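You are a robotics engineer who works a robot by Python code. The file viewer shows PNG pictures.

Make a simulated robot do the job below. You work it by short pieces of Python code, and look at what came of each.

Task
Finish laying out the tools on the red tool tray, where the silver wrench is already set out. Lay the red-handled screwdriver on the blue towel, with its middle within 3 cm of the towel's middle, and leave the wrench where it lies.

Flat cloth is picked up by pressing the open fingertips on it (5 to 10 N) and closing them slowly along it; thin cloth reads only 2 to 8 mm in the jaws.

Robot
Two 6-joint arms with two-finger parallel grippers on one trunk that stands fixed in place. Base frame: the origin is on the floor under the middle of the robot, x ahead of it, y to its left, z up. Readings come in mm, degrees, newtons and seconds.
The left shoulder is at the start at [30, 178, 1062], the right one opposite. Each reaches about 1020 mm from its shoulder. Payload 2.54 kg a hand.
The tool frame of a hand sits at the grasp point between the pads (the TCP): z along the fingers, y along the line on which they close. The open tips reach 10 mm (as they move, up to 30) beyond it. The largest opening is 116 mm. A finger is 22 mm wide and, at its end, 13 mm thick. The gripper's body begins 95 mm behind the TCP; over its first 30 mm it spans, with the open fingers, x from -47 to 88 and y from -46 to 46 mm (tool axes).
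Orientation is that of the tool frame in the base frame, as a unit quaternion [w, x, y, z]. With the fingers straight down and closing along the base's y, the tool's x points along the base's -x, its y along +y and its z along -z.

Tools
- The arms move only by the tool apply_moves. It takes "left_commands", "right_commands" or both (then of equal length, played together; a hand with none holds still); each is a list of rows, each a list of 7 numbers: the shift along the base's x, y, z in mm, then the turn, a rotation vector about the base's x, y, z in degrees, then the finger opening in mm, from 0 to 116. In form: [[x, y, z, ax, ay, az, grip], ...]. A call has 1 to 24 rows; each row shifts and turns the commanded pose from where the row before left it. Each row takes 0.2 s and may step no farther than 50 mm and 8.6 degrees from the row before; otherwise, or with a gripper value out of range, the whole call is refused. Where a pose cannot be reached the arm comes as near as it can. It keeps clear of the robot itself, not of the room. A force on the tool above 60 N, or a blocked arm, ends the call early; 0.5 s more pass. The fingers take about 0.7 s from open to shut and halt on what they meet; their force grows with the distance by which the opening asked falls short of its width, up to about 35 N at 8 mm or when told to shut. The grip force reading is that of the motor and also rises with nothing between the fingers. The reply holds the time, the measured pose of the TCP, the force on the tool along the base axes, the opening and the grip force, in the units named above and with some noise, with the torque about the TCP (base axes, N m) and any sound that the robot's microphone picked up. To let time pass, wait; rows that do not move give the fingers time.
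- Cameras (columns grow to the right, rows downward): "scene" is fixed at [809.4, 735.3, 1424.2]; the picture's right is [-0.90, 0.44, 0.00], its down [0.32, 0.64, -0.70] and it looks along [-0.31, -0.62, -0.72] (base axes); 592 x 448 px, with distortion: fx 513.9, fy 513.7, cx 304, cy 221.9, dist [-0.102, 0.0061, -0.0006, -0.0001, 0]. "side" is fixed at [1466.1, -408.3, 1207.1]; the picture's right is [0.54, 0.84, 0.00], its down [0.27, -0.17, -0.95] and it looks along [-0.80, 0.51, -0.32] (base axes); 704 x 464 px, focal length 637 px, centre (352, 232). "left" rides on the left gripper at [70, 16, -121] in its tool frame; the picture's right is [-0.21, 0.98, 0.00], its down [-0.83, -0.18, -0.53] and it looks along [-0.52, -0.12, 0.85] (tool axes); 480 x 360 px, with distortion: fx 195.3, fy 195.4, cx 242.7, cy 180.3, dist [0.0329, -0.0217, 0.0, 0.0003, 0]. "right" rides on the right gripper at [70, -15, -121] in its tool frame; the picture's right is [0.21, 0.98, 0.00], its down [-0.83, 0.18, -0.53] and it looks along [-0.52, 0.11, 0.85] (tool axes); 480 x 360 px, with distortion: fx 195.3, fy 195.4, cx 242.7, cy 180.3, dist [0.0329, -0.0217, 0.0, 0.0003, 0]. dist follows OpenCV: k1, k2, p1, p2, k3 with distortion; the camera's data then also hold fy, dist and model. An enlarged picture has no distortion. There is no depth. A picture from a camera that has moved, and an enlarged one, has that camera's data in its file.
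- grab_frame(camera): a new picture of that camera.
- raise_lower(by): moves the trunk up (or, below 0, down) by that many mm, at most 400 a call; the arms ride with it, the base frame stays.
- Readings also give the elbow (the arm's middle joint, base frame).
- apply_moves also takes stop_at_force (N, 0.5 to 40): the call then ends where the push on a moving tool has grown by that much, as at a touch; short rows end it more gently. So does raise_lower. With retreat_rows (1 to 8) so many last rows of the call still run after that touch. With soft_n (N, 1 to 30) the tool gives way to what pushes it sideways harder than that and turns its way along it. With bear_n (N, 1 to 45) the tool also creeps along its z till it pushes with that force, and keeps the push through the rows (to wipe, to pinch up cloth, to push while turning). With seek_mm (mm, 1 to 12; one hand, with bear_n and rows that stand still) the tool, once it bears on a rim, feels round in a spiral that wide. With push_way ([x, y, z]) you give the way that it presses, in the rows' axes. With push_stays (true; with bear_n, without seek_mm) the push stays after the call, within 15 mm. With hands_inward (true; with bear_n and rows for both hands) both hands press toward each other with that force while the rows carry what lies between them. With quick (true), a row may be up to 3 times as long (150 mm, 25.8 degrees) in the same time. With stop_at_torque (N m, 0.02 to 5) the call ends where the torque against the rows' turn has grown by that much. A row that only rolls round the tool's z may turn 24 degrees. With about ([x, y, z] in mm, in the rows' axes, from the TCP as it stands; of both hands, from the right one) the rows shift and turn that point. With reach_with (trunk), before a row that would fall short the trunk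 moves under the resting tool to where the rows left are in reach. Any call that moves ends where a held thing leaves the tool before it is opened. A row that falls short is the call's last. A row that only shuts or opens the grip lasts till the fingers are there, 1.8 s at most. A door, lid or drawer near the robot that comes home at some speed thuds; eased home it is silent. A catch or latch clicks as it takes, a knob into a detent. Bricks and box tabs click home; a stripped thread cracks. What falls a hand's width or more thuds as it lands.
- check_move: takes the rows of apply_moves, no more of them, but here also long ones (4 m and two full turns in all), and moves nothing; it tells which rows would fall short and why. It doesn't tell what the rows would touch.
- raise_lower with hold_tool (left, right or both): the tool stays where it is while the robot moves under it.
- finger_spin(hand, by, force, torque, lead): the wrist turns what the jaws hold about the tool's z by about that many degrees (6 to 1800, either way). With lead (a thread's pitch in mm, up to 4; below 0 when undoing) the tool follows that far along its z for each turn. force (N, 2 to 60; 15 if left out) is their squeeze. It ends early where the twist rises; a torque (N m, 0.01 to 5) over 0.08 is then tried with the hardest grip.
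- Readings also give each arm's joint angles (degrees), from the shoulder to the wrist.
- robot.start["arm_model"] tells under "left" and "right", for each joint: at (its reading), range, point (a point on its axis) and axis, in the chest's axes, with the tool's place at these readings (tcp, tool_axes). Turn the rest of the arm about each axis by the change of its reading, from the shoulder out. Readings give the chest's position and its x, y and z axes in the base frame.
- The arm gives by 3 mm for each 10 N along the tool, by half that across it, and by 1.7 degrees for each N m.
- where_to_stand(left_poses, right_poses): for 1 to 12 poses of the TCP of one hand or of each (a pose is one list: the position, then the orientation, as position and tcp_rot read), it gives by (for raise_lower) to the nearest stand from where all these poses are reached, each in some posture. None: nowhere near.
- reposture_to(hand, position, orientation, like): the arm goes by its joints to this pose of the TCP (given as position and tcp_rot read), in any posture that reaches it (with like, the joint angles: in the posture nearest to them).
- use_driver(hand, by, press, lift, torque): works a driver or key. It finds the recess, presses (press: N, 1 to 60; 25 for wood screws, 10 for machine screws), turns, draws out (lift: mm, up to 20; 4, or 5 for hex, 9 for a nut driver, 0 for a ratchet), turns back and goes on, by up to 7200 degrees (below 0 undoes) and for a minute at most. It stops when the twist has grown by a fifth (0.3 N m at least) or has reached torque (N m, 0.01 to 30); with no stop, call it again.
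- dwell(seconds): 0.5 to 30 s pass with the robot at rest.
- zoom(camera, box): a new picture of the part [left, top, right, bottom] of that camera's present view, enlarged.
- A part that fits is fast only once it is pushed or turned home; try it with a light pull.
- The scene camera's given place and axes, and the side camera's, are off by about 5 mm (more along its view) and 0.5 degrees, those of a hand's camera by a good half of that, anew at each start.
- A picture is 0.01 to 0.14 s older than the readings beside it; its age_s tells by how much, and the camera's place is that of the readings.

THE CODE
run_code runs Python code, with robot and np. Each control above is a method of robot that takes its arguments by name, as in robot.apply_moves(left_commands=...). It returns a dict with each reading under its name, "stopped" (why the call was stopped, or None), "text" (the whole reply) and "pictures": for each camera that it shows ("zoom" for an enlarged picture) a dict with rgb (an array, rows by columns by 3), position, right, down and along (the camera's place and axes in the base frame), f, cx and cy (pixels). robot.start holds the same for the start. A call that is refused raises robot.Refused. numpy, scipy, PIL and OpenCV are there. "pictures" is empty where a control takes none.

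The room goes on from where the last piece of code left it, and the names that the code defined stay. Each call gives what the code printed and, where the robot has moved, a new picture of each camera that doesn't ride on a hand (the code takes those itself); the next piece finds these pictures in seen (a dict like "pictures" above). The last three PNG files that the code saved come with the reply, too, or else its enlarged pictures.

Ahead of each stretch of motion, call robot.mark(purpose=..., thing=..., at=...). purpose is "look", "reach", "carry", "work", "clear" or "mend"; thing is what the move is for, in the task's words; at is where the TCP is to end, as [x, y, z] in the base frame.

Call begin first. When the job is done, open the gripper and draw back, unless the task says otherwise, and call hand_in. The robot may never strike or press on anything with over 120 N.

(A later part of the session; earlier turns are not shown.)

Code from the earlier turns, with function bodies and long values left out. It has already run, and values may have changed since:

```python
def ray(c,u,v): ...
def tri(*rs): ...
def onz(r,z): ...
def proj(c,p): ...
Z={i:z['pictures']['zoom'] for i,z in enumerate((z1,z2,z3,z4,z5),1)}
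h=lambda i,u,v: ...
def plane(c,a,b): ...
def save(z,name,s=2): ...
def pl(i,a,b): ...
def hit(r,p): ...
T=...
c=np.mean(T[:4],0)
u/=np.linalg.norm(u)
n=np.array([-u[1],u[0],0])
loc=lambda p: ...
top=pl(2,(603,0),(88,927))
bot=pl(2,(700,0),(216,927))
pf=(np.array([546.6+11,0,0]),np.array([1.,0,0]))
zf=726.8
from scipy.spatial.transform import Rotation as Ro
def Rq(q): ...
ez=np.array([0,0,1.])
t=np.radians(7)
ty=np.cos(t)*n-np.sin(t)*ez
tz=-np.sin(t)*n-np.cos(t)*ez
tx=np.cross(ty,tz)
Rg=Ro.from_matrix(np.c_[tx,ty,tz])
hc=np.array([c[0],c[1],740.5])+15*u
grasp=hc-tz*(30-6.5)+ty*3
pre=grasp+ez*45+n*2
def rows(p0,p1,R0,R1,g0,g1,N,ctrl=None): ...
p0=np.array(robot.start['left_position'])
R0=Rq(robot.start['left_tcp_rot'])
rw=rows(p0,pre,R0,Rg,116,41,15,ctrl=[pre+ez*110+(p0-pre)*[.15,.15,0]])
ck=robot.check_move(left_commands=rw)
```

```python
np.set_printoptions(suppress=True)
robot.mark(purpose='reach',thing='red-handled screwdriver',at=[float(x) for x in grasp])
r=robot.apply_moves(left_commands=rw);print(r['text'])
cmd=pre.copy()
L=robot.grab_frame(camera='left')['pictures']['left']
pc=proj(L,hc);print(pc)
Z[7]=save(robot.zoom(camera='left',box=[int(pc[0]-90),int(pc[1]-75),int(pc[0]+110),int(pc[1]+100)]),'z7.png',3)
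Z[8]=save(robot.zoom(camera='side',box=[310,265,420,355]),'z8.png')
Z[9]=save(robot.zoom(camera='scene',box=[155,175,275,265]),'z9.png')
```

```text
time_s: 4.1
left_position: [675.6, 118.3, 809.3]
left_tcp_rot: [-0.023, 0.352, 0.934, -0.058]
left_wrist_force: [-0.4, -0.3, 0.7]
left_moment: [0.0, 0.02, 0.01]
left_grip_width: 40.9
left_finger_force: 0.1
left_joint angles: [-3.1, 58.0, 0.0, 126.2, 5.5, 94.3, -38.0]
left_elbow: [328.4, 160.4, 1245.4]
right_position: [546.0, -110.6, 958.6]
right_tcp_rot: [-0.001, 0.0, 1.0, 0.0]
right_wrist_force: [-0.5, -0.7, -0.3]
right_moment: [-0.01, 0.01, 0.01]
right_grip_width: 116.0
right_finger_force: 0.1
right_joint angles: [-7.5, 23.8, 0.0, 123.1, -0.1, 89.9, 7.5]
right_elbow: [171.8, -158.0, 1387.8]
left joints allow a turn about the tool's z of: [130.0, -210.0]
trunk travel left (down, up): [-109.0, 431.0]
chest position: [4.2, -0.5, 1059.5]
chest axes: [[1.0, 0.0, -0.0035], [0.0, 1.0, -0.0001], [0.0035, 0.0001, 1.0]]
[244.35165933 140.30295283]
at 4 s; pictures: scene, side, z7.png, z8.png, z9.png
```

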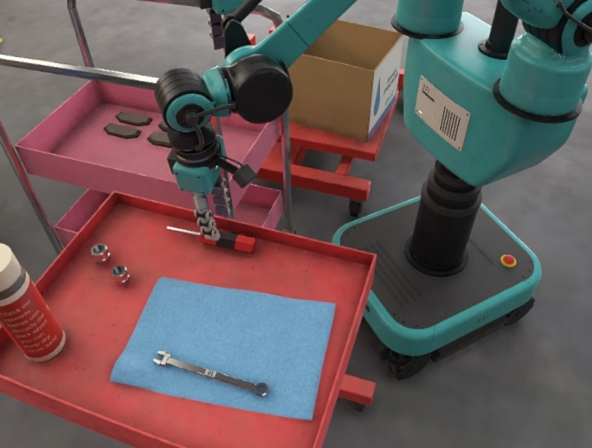

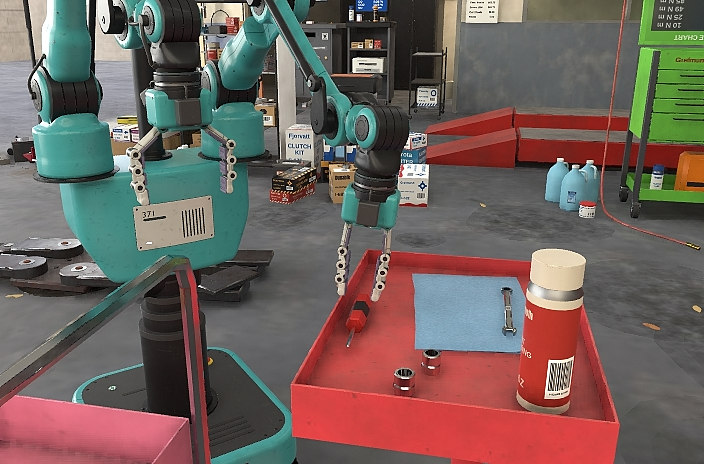

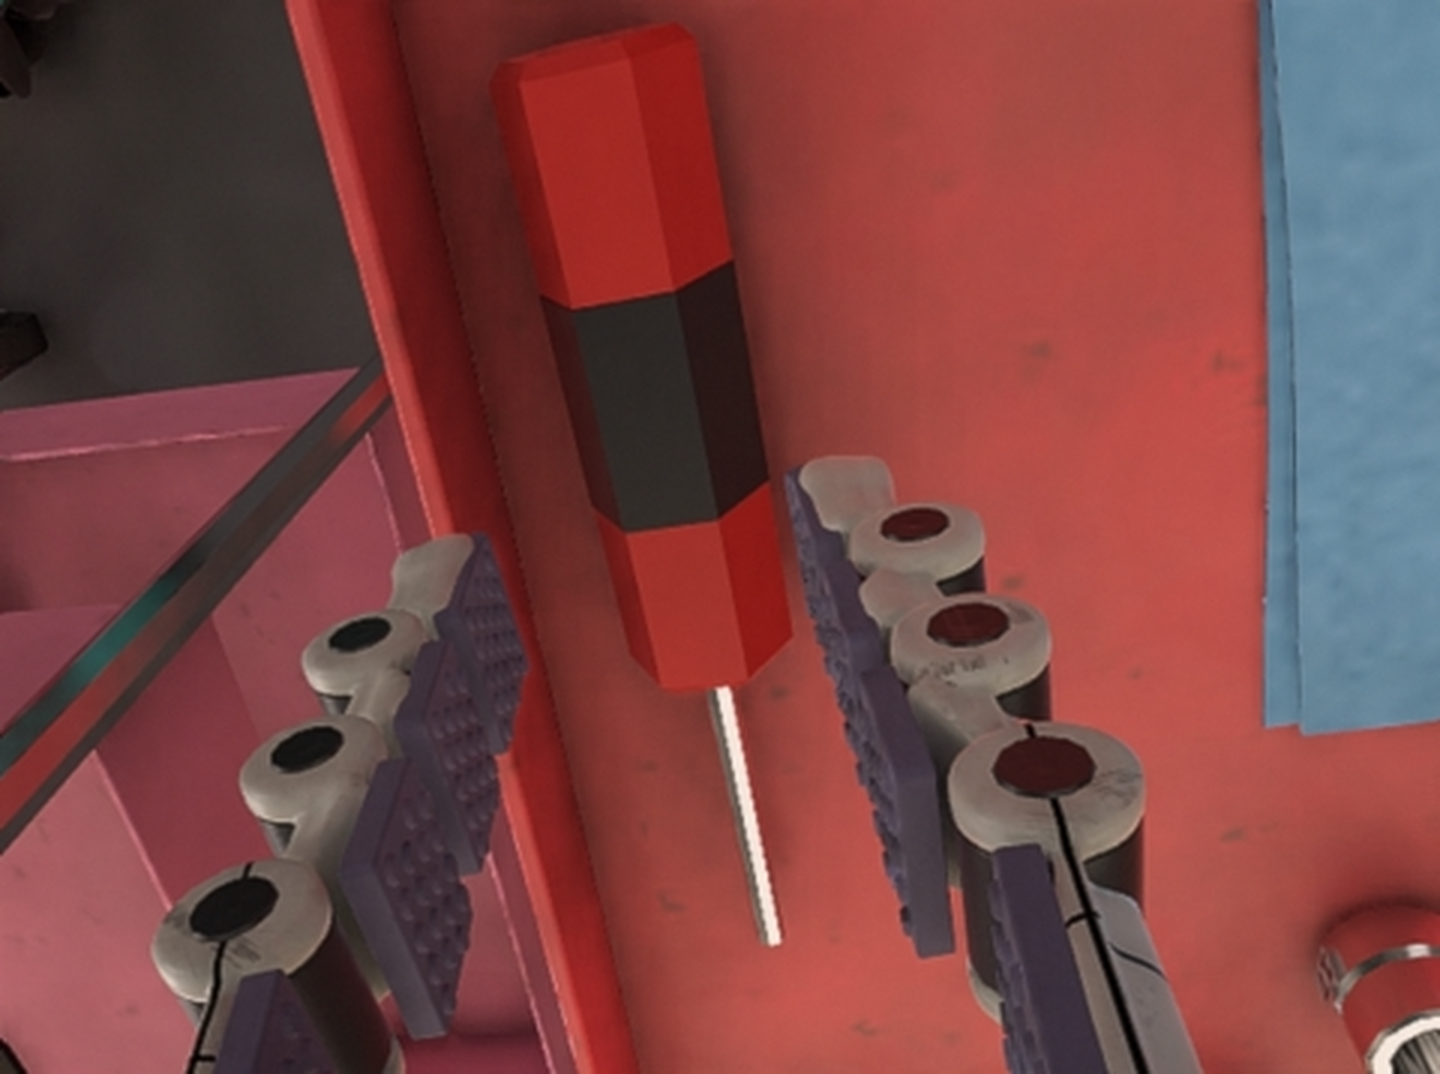

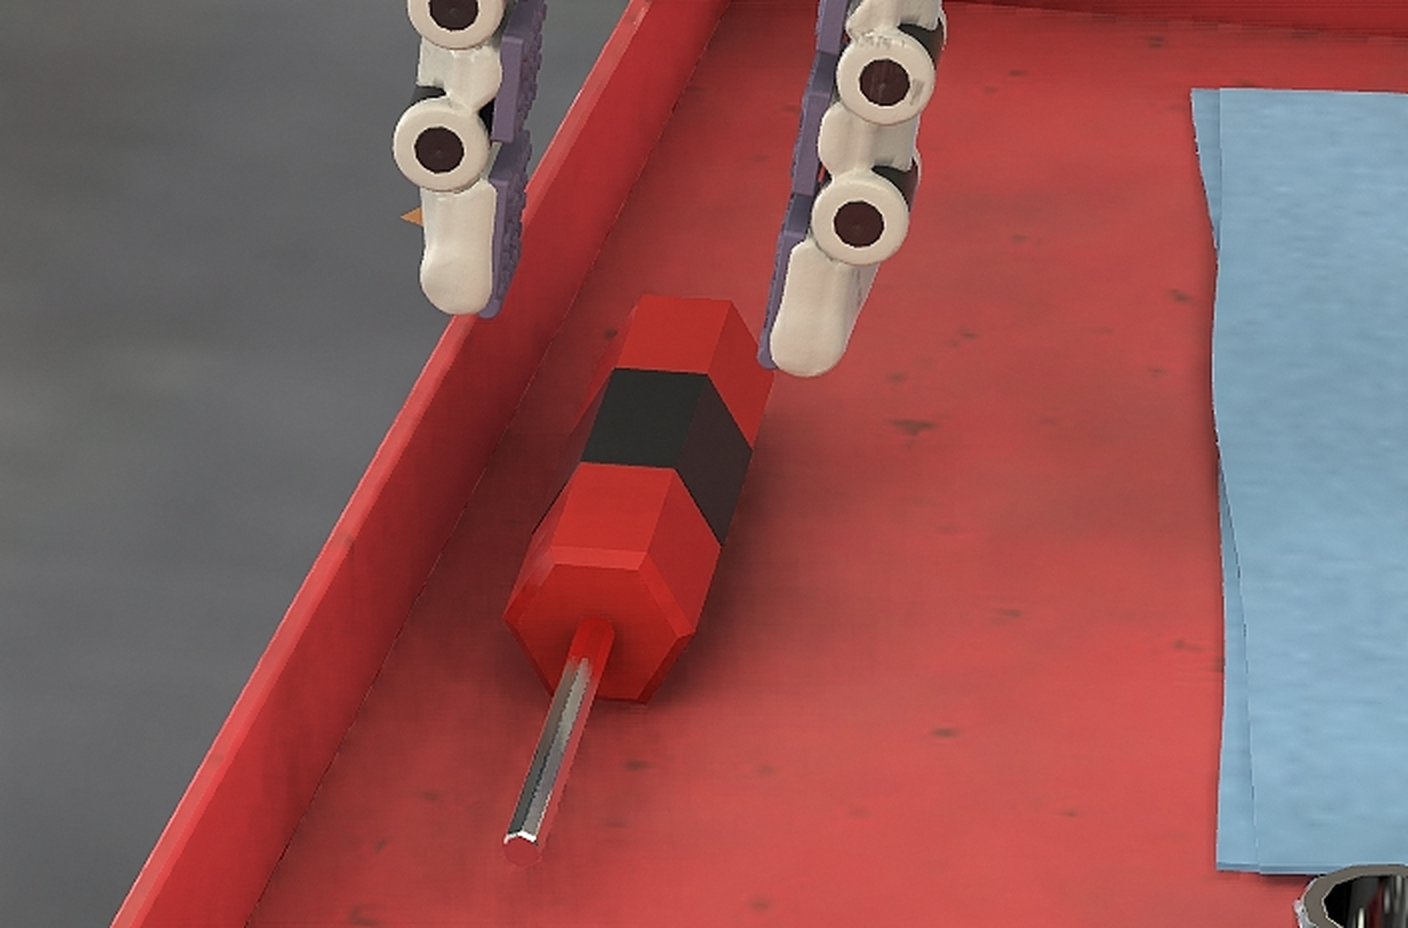

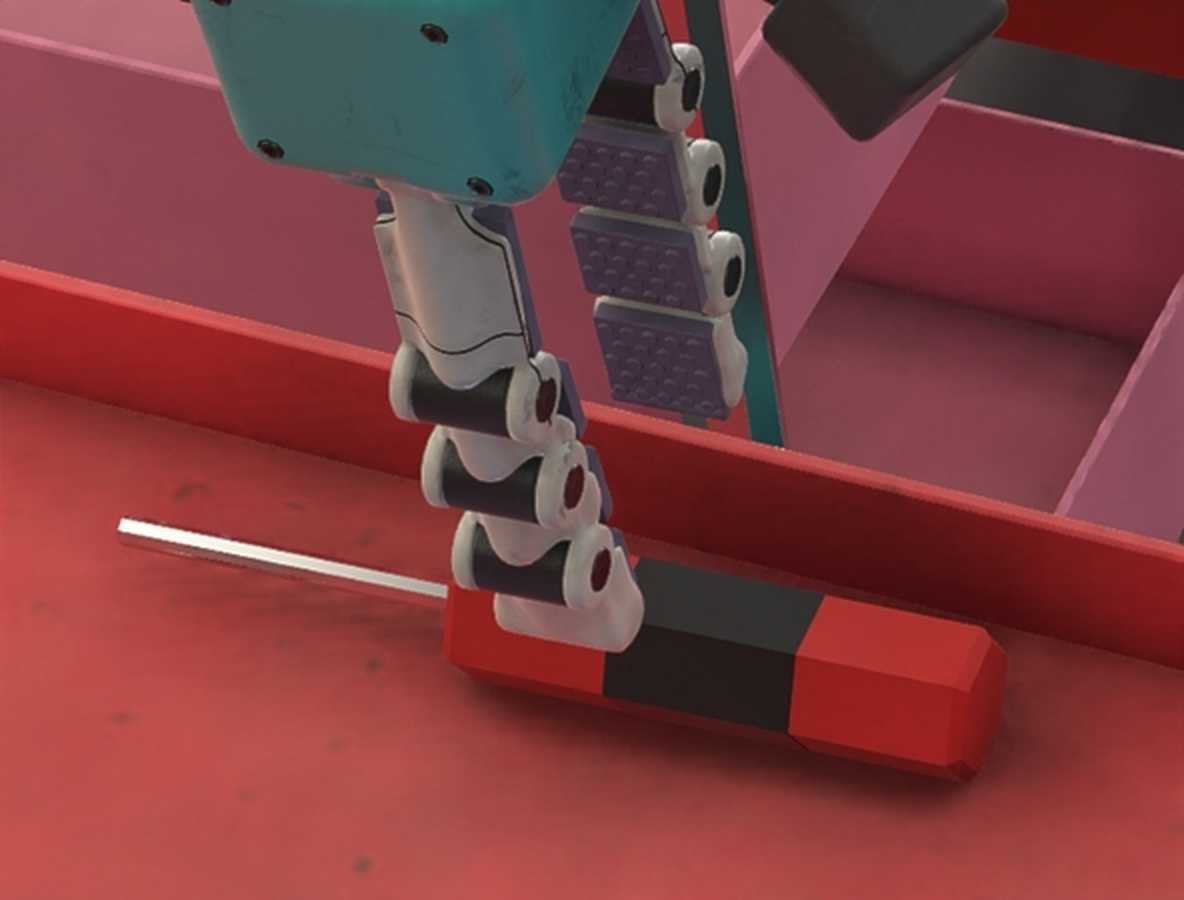

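```python
h3=lambda i,u_,v_: ray(Z[i],(u_-1)/3,(v_-1)/3)
print('tcp',loc(np.array(r['left_position'])),'cmd',loc(cmd),'grasp',loc(grasp))
for nm,a,b,cc in (('b1',(637,560),(581,461),(626,533)),('b3',(826,597),(615,367),(574,310)),('b4',(797,656),(707,374),(677,292)),('c1',(604,693),(722,547),(768,484)),('c2',(789,733),(752,449),(732,260)),('tip',(120,530),(522,849),(770,945))):
    p,e=tri(h(9,*a),h(8,*b));p2,e2=tri(h(9,*a),h3(7,*cc));p3,e3=tri(h(8,*b),h3(7,*cc))
    print(nm,loc(p),e,loc(p2),e2,loc(p3),e3)
p,e=tri(h(9,614,403),h(8,497,315));print('wall pad far corner',loc(p),e)
p,e=tri(h(9,724,419),h3(7,487,535));print('wall pad near corner (scene+left)',loc(p),e)
Rm=Rq(r['left_tcp_rot']);pm=np.array(r['left_position'])
print('model',[loc(pm+Rm.apply([x,y,30])) for x in (-11,11) for y in (-20.5,20.5)])
# hand camera alone: known band size
obj=np.array([[18,-7.5,13],[18,7.5,13],[-18,-7.5,13],[-18,7.5,13],[18,15,0],[-18,15,0],[18,-15,0],[-18,-15,0],[48,-7.5,13],[48,7.5,13],[-48,-7.5,13],[-48,7.5,13],[121.4,0,0]],float)
im=np.array([(626,533),(718,519),(574,310),(677,292),(768,484),(732,260),(594,507),(540,295),(664,691),(747,681),(520,81),(630,57),(770,945)],float)
from scipy.optimize import least_squares
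def res(x):
    B=Ro.from_rotvec([0,0,x[3]]).apply(np.array([u,n,ez]))
    return np.concatenate([proj(Z[7],x[:3]+o@B)-(i-1)/3 for o,i in zip(obj,im)])
s=least_squares(res,[c[0],c[1],740,0]);print(loc(s.x[:3]),np.degrees(s.x[3]),np.abs(s.fun).max())
for a in ((392,0),(636,1060)): print('wallbot',loc(onz(h3(7,*a),s.x[2]-13)))
for a in ((310,0),(445,530)): print('walltop',loc(onz(h3(7,*a),s.x[2]+17)))
for y in (-20.5,20.5): print(proj(Z[7],pm+Rm.apply([11,y,30]))*3+1)
```

```text
tcp [ 16.8   6.1 809.3] cmd [ 15.    7.8 808.5] grasp [ 15.    5.8 763.5]
b1 [ 18.7  -7.2 753.1] [2.7, 2.7] [ 16.2  -3.7 761.8] [1.2, 1.2] [ 21.4  -5.3 752.7] [0.7, 0.7]
b3 [-17.9  -7.4 752.9] [3.0, 3.0] [-18.6  -4.1 761. ] [2.3, 2.3] [-14.4  -5.1 752.6] [0.6, 0.6]
b4 [-17.8   7.7 752.9] [3.2, 3.2] [-18.4  10.5 760.9] [2.3, 2.3] [-14.2  10.2 752.5] [0.5, 0.5]
c1 [ 18.3  14.9 739.8] [3.4, 3.4] [ 16.5  17.4 748.7] [1.8, 1.8] [ 22.1  17.2 739.6] [0.8, 0.8]
c2 [-17.7  15.2 740. ] [3.3, 3.3] [-18.1  17.2 747.2] [2.2, 2.2] [-14.3  17.5 739.5] [0.7, 0.7]
tip [121.4  -0.  740.2] [2.5, 2.5] [118.1   2.  747.5] [0.7, 0.7] [125.2   1.5 740.9] [1.1, 1.1]
wall pad far corner [ 24.6 -19.6 780.2] [2.7, 2.7]
wall pad near corner (scene+left) [ -0.  -13.7 792.7] [1.3, 1.3]
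model [array([ 27.9, -17.9, 782.1]), array([ 27.6,  22.7, 777. ]), array([  5.9, -18.1, 782.1]), array([  5.6,  22.6, 777. ])]
[  3.3   1.9 740.9] -0.5875623185394242 1.035471865442588
wallbot [-57.2 -27.4 727.9]
wallbot [174.2 -41.8 727.9]
walltop [-59.2 -28.3 757.9]
walltop [ 14.2 -33.4 757.9]
[485.00633525 535.27005761]
[782.19284816 473.96516715]
at 4 s; pictures: none, as the robot has not moved
```

```python
d=2.3*n-45.5*ez+1.0*u
rw=rows(cmd,cmd+d,Rg,Rg,41,41,6,ctrl=[cmd+d*[1,1,.4]])
r=robot.apply_moves(left_commands=rw,stop_at_force=5);print(r['stopped'],r['left_position'],loc(np.array(r['left_position'])),r['left_wrist_force'],r['left_moment'])
cmd=cmd+d
Z[7]=save(robot.zoom(camera='left',box=[150,80,350,255]),'z7.png',2)
Z[8]=save(robot.zoom(camera='side',box=[310,265,420,355]),'z8.png')
```

```text
None [678.2, 119.6, 766.5] [ 17.9   8.8 766.5] [-0.2, -0.3, 0.1] [0.0, 0.0, 0.0]
at 7 s; pictures: scene, side, z7.png, z8.png
```

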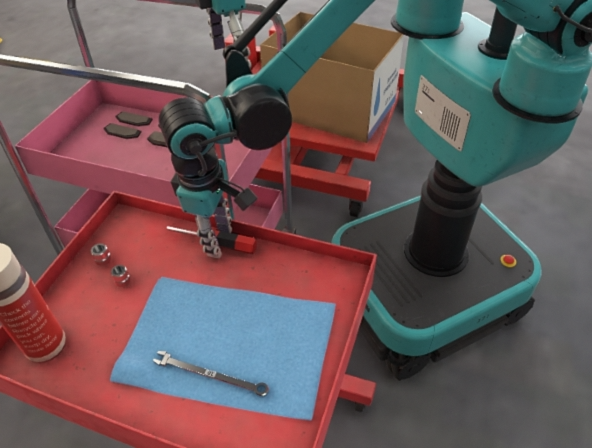

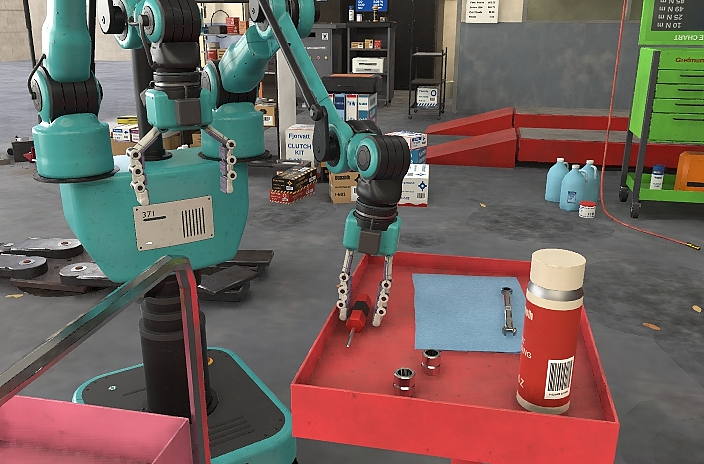

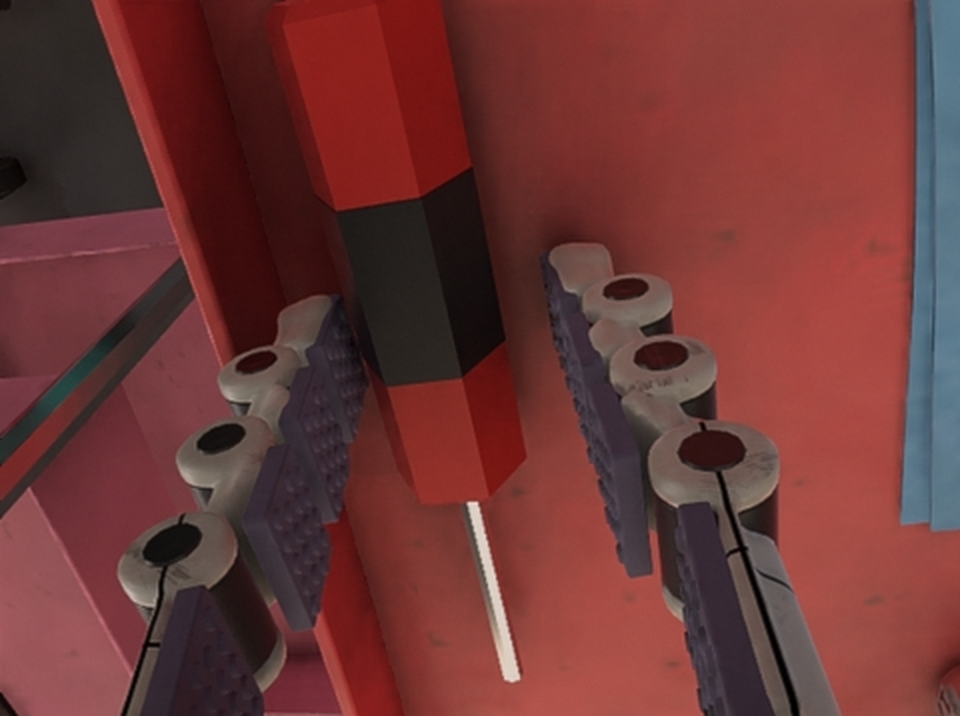

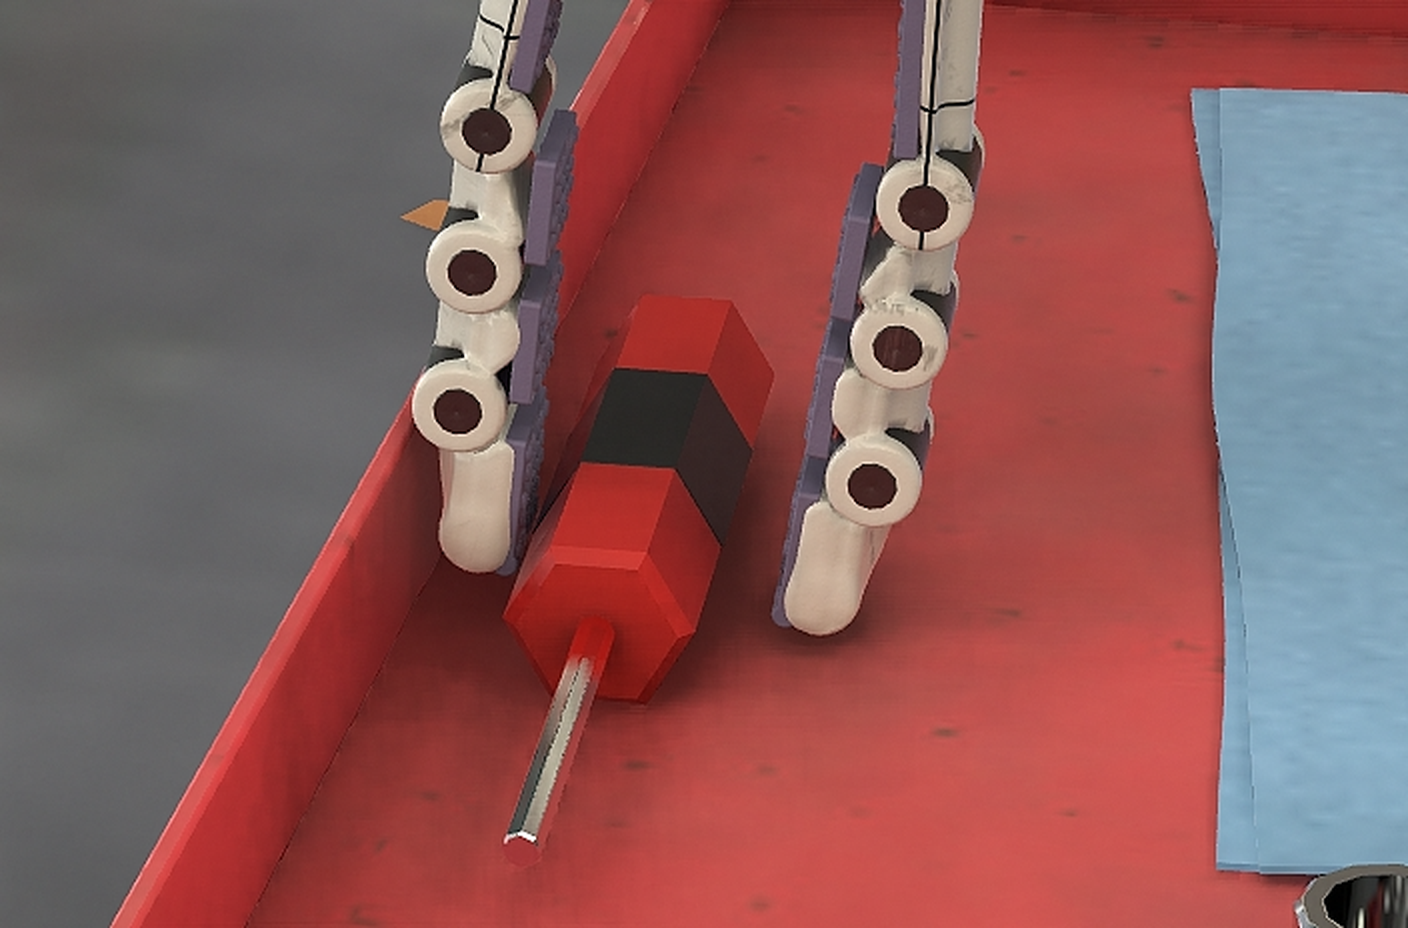

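```python
L2=robot.grab_frame(camera='left')['pictures']['left']
print(L2['position']-L['position'])
pu=(c+24.6*u,u)
print(loc(hit(h(8,497,315),pu)),loc(hit(h(8,513,573),(c+25.7*u,u))),loc(hit(h(8,820,635),(c+25.7*u,u))),loc(hit(h(8,722,547),(c+18.3*u,u))),loc(hit(h(8,504,615),(c+48*u,u))))
```

```text
[  3.    0.3 -44.7]
[ 24.6 -17.6 778.4] [ 25.7 -15.  734.2] [ 25.7  34.3 727.1] [ 18.3  17.6 737.6] [ 48.  -12.7 738.1]
at 7 s; pictures: none, as the robot has not moved
```

```python
r=robot.apply_moves(left_commands=[[0,0,-.5,0,0,0,35],[0,0,-.5,0,0,0,30],[0,0,0,0,0,0,25],[0,0,0,0,0,0,19]]);cmd=cmd-ez
print(r['stopped'],r['left_position'],loc(np.array(r['left_position'])),r['left_wrist_force'],r['left_grip_width'],r['left_finger_force'])
Z[7]=save(robot.zoom(camera='left',box=[150,70,350,255]),'z7.png',3)
Z[8]=save(robot.zoom(camera='side',box=[310,265,420,355]),'z8.png')
```

```text
None [676.4, 122.2, 764.3] [ 14.8   9.5 764.3] [0.3, 0.4, 2.5] 29.4 31.7
at 8 s; pictures: scene, side, z7.png, z8.png
```

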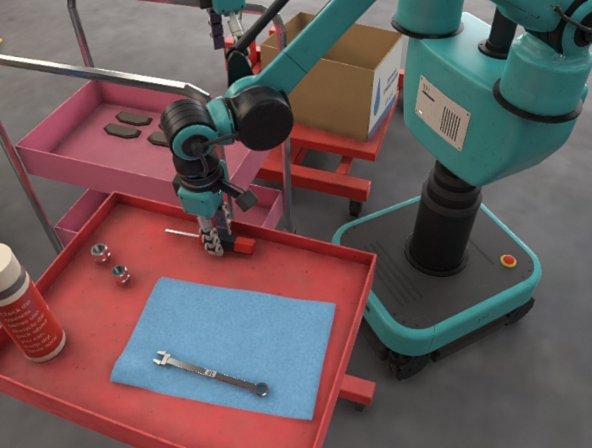

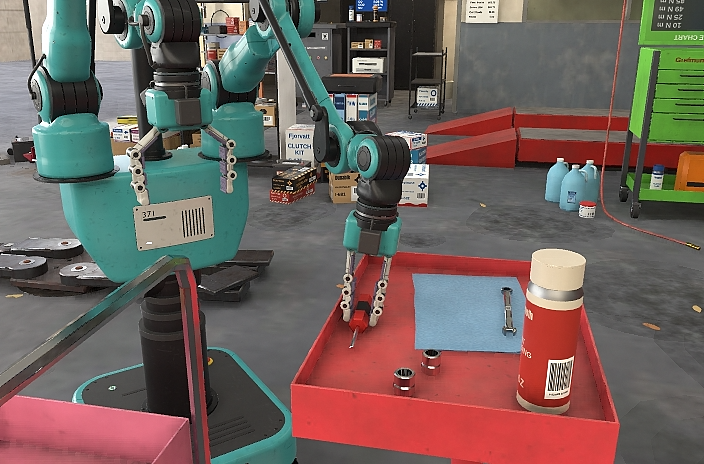

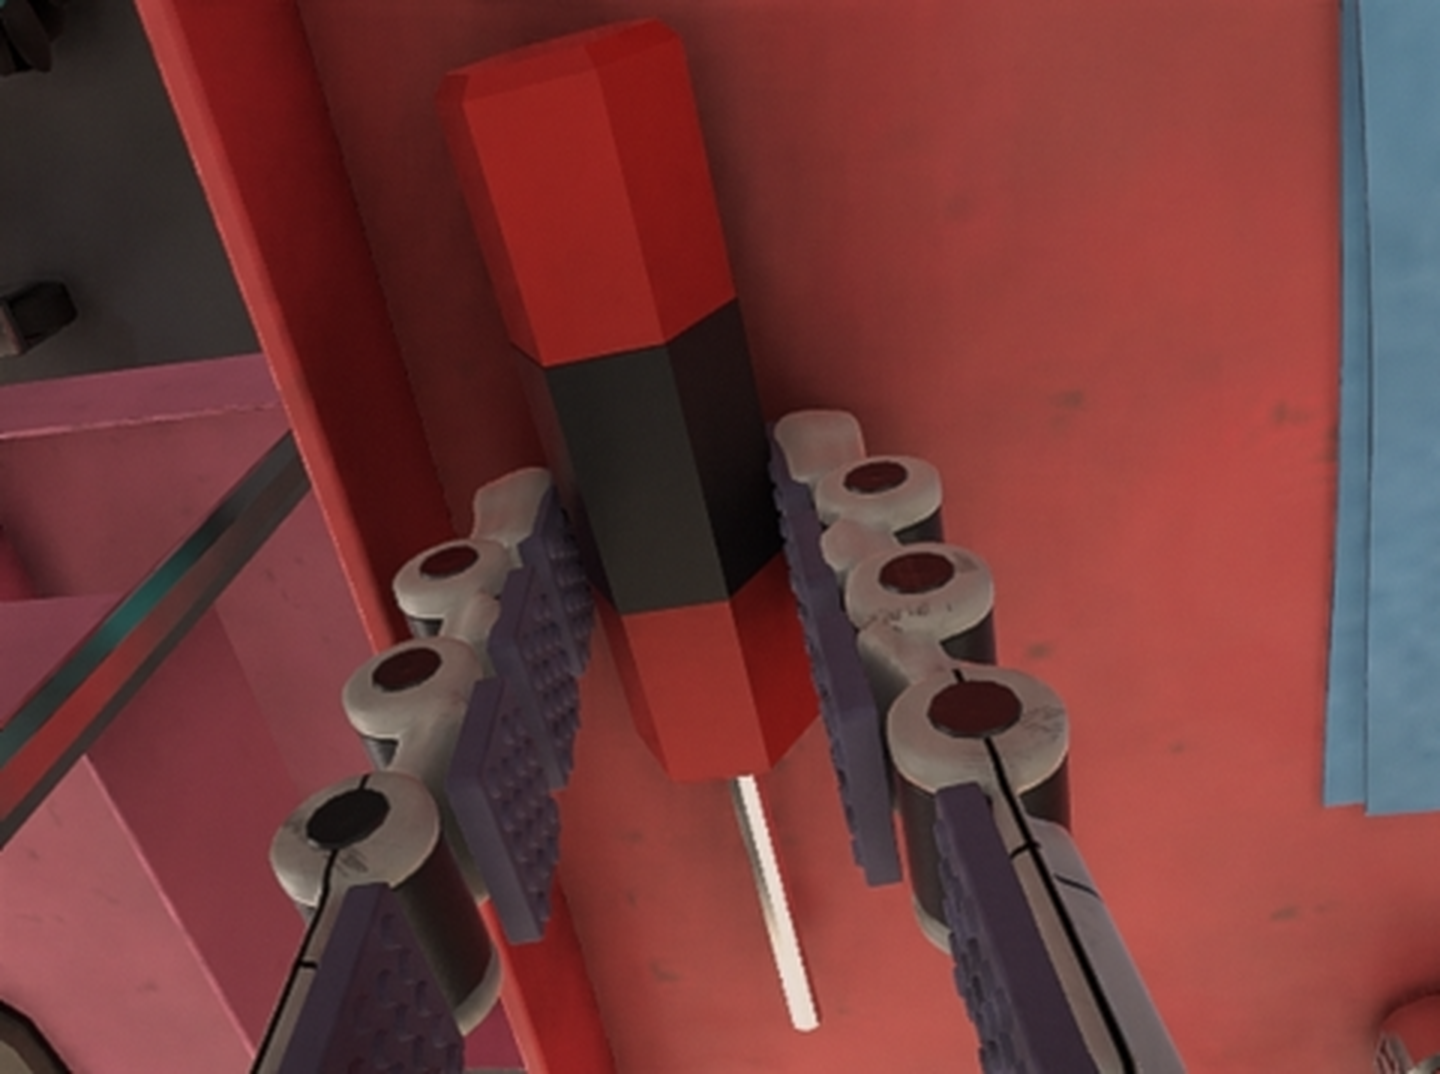

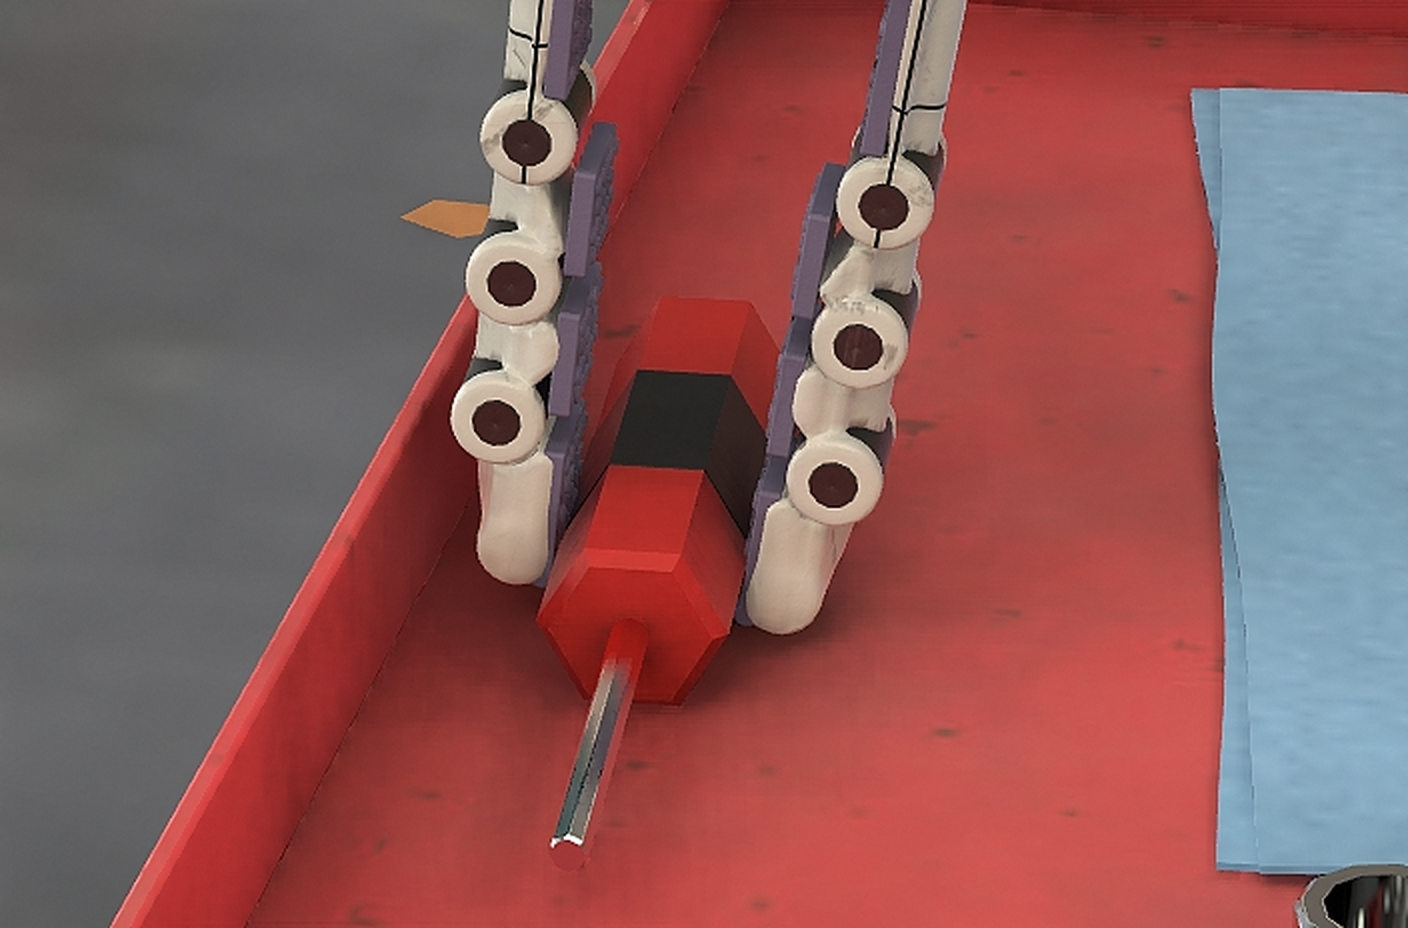

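```python
tc=np.array([731.3,310,0]);mid=c+31*u+5*n
sh=tc-mid;sh[2]=0;print(sh)
place=cmd+sh+ez*2
robot.mark(purpose='carry',thing='red-handled screwdriver',at=[float(x) for x in place])
tgt=cmd+sh+ez*13
rw=rows(cmd,tgt,Rg,Rg,19,19,13,ctrl=[cmd+ez*55+n*8,tgt+ez*45])
r=robot.apply_moves(left_commands=rw);cmd=tgt
print(r['stopped'],r['left_position'],r['left_wrist_force'],r['left_grip_width'],r['left_finger_force'])
Z[7]=save(robot.zoom(camera='left',box=[100,30,400,280]),'z7.png',2)
Z[8]=save(robot.zoom(camera='side',box=[395,255,555,365]),'z8.png')
Z[9]=save(robot.zoom(camera='scene',box=[95,255,355,440]),'z9.png')
```

```text
[ 45.79441367 201.95038288   0.        ]
None [723.1, 323.2, 775.7] [-0.2, -1.1, -1.2] 29.4 31.8
at 12 s; pictures: scene, side, z7.png, z8.png, z9.png
```

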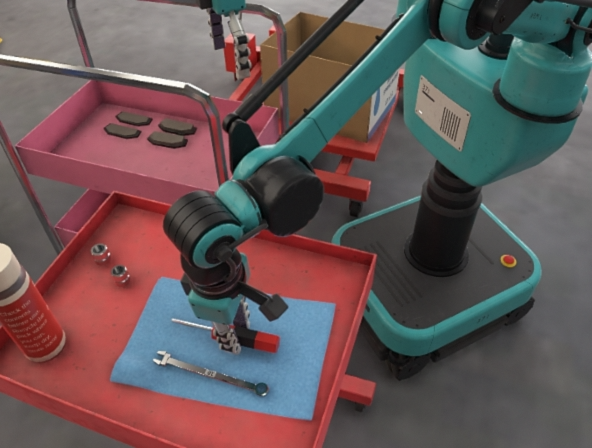

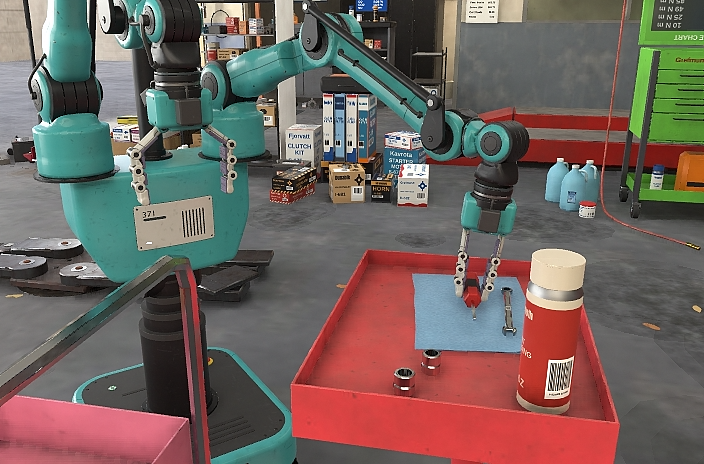

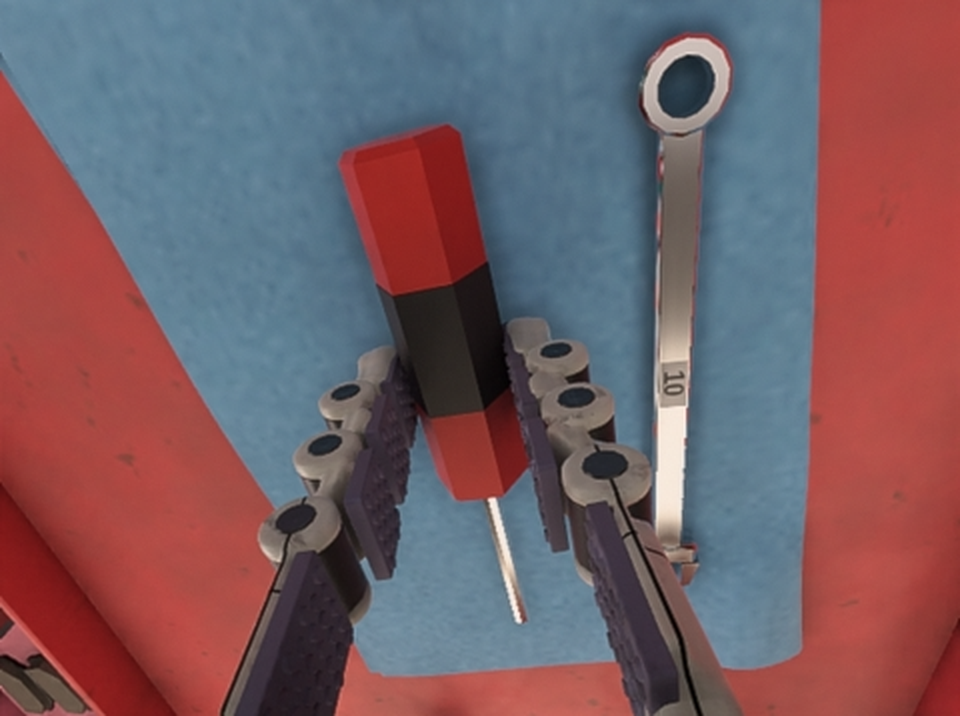

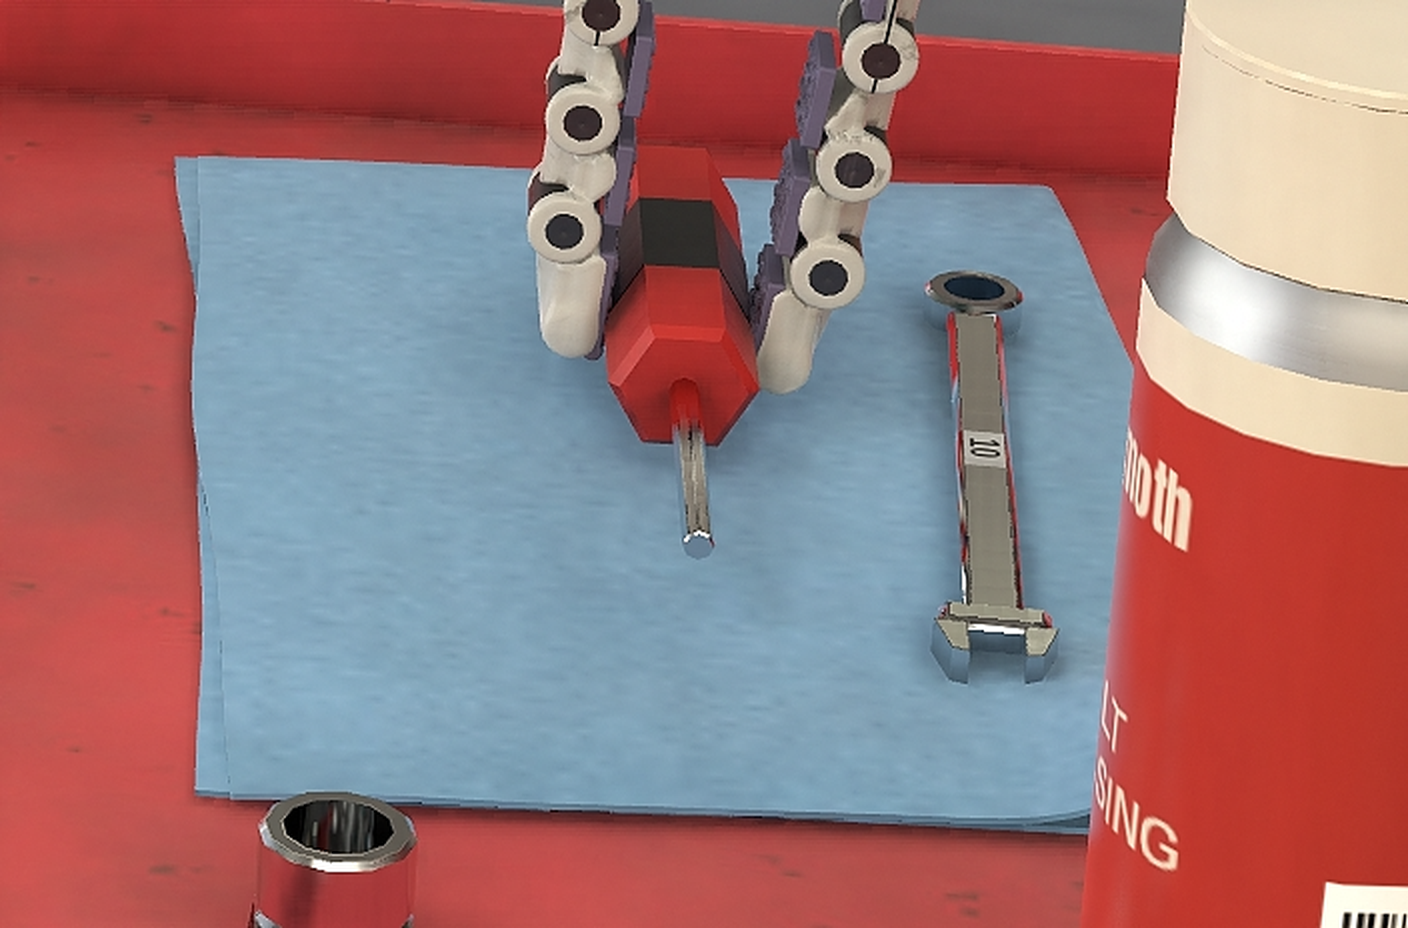

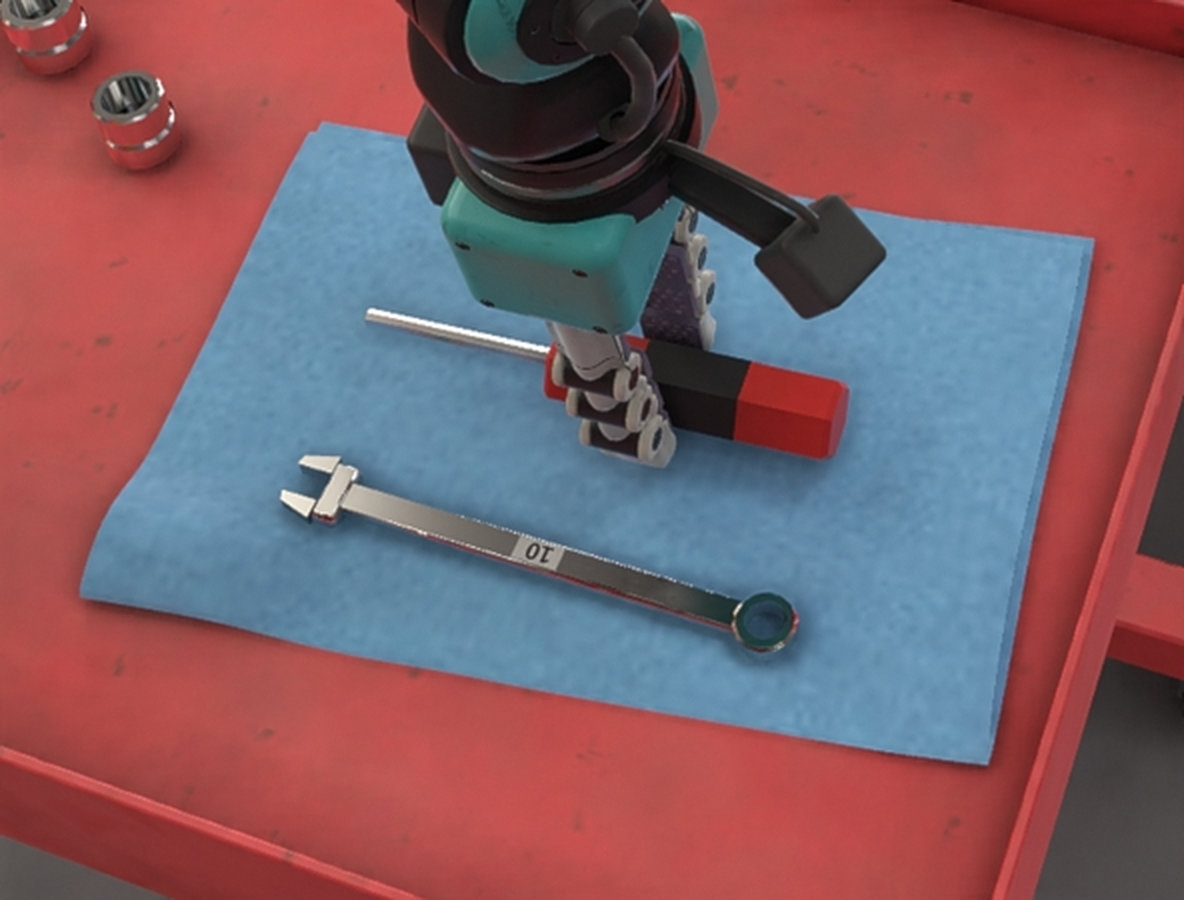

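```python
tp=tri(h(9,368,315),h(8,698,544));print(tp,tp[0]-86.4*u)
r=robot.apply_moves(left_commands=[[0,0,dz,0,0,0,19] for dz in (-4,-3,-2,-1.5,-1.5,-1,-1,-1)],stop_at_force=2.5)
print(r['text'])
Z[8]=save(robot.zoom(camera='side',box=[425,270,525,340]),'z8.png')
```

```text
(array([799.6, 251.1, 751.2]), [3.2, 3.2]) [735.06101721 308.54283855 751.2       ]
time_s: 13.4
left_position: [722.5, 322.4, 765.5]
left_tcp_rot: [-0.02, 0.357, 0.932, -0.058]
left_wrist_force: [-0.1, -0.5, 0.2]
left_moment: [-0.04, -0.01, 0.01]
left_grip_width: 29.4
left_finger_force: 32.3
left_joint angles: [13.3, 73.1, 0.0, 117.6, 4.2, 95.4, -54.9]
left_elbow: [356.3, 254.9, 1163.7]
right_position: [545.0, -111.6, 959.0]
right_tcp_rot: [-0.001, 0.0, 1.0, 0.0]
right_wrist_force: [0.3, 0.2, 0.7]
right_moment: [-0.01, -0.03, -0.01]
right_grip_width: 116.0
right_finger_force: 0.1
right_joint angles: [-7.5, 23.8, 0.0, 123.1, -0.1, 89.9, 7.5]
right_elbow: [171.8, -158.0, 1387.8]
left joints allow a turn about the tool's z of: [110.0, -220.0]
trunk travel left (down, up): [-109.0, 431.0]
chest position: [3.9, 1.6, 1061.4]
chest axes: [[1.0, 0.0, -0.0037], [0.0, 1.0, -0.0007], [0.0037, 0.0007, 1.0]]
stopped in row 7 (left hand): the force on the tool changed by as much as was asked; the commanded pose now lies on the row's line, as far along as the tool got
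at 13 s; pictures: scene, side, z8.png
```

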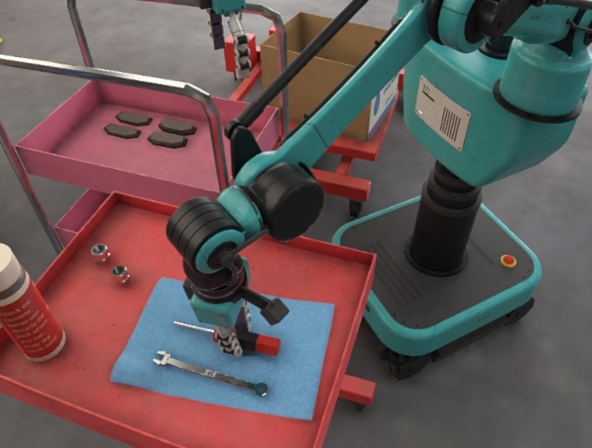

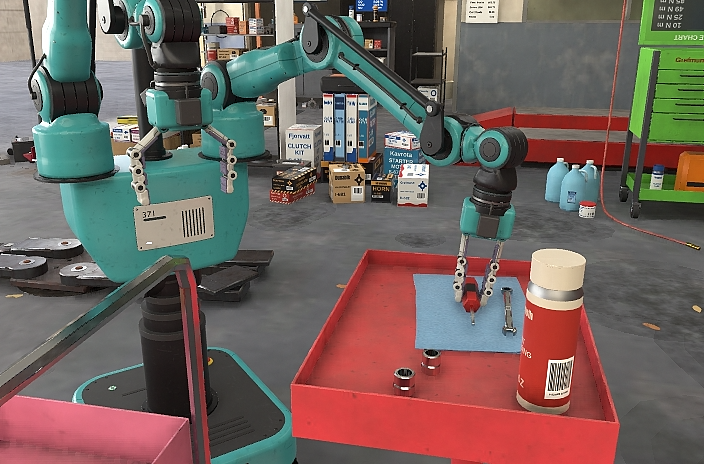

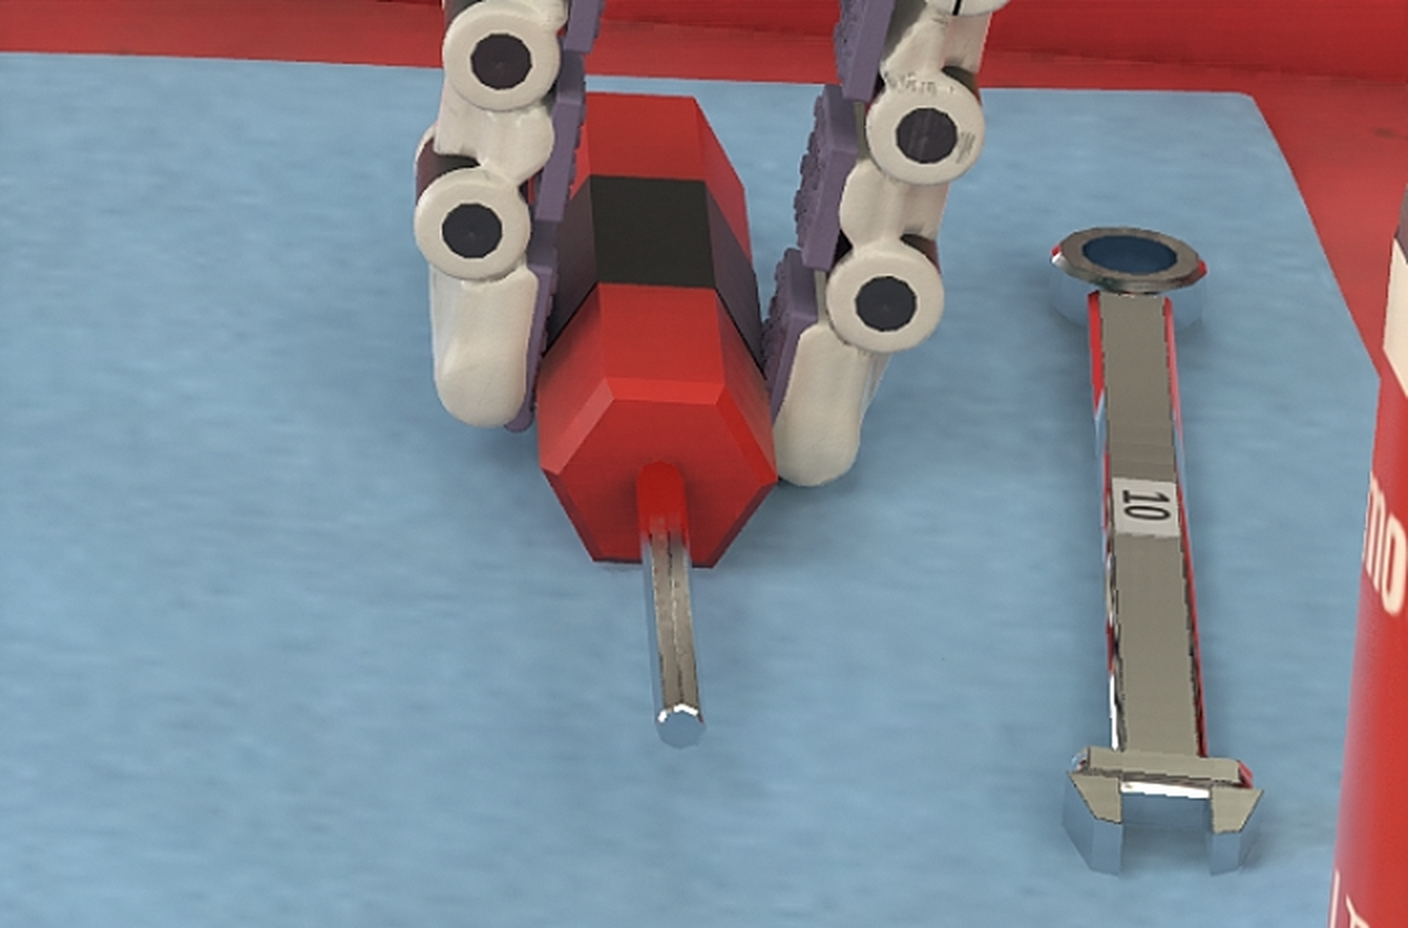

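```python
p=np.array(r['left_position']);end=p+[-130,10,160]
robot.mark(purpose='clear',thing='red-handled screwdriver',at=[float(x) for x in end])
rw=rows(p,end,Rg,Rg,43,43,11,ctrl=[p+ez*110])
for i,x in enumerate(rw): x[6]=[43,43,43,50,70,90,116,116,116,116,116][i]
r=robot.apply_moves(left_commands=[[0,0,0,0,0,0,34],[0,0,0,0,0,0,43]]+rw)
print(r['text'])
Z[8]=save(robot.zoom(camera='side',box=[395,255,555,365]),'z8.png')
Z[9]=save(robot.zoom(camera='scene',box=[95,255,355,440]),'z9.png')
```

```text
time_s: 16.9
left_position: [590.6, 332.3, 925.9]
left_tcp_rot: [-0.021, 0.356, 0.932, -0.059]
left_wrist_force: [0.1, -0.4, -0.5]
left_moment: [-0.05, -0.01, 0.0]
left_grip_width: 115.7
left_finger_force: 0.0
left_joint angles: [17.0, 38.8, 0.0, 120.2, 3.9, 95.8, -58.6]
left_elbow: [242.1, 240.9, 1338.1]
right_position: [545.0, -111.6, 959.1]
right_tcp_rot: [-0.001, 0.0, 1.0, 0.0]
right_wrist_force: [0.5, 0.7, 0.0]
right_moment: [-0.01, -0.01, -0.01]
right_grip_width: 116.0
right_finger_force: 0.0
right_joint angles: [-7.5, 23.9, 0.0, 123.1, -0.1, 89.9, 7.5]
right_elbow: [171.4, -160.3, 1386.2]
left joints allow a turn about the tool's z of: [110.0, -230.0]
trunk travel left (down, up): [-109.0, 431.0]
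chest position: [4.1, 1.3, 1059.8]
chest axes: [[1.0, 0.0, -0.0032], [0.0, 1.0, -0.0007], [0.0032, 0.0007, 1.0]]
at 17 s; pictures: scene, side, z8.png, z9.png
```

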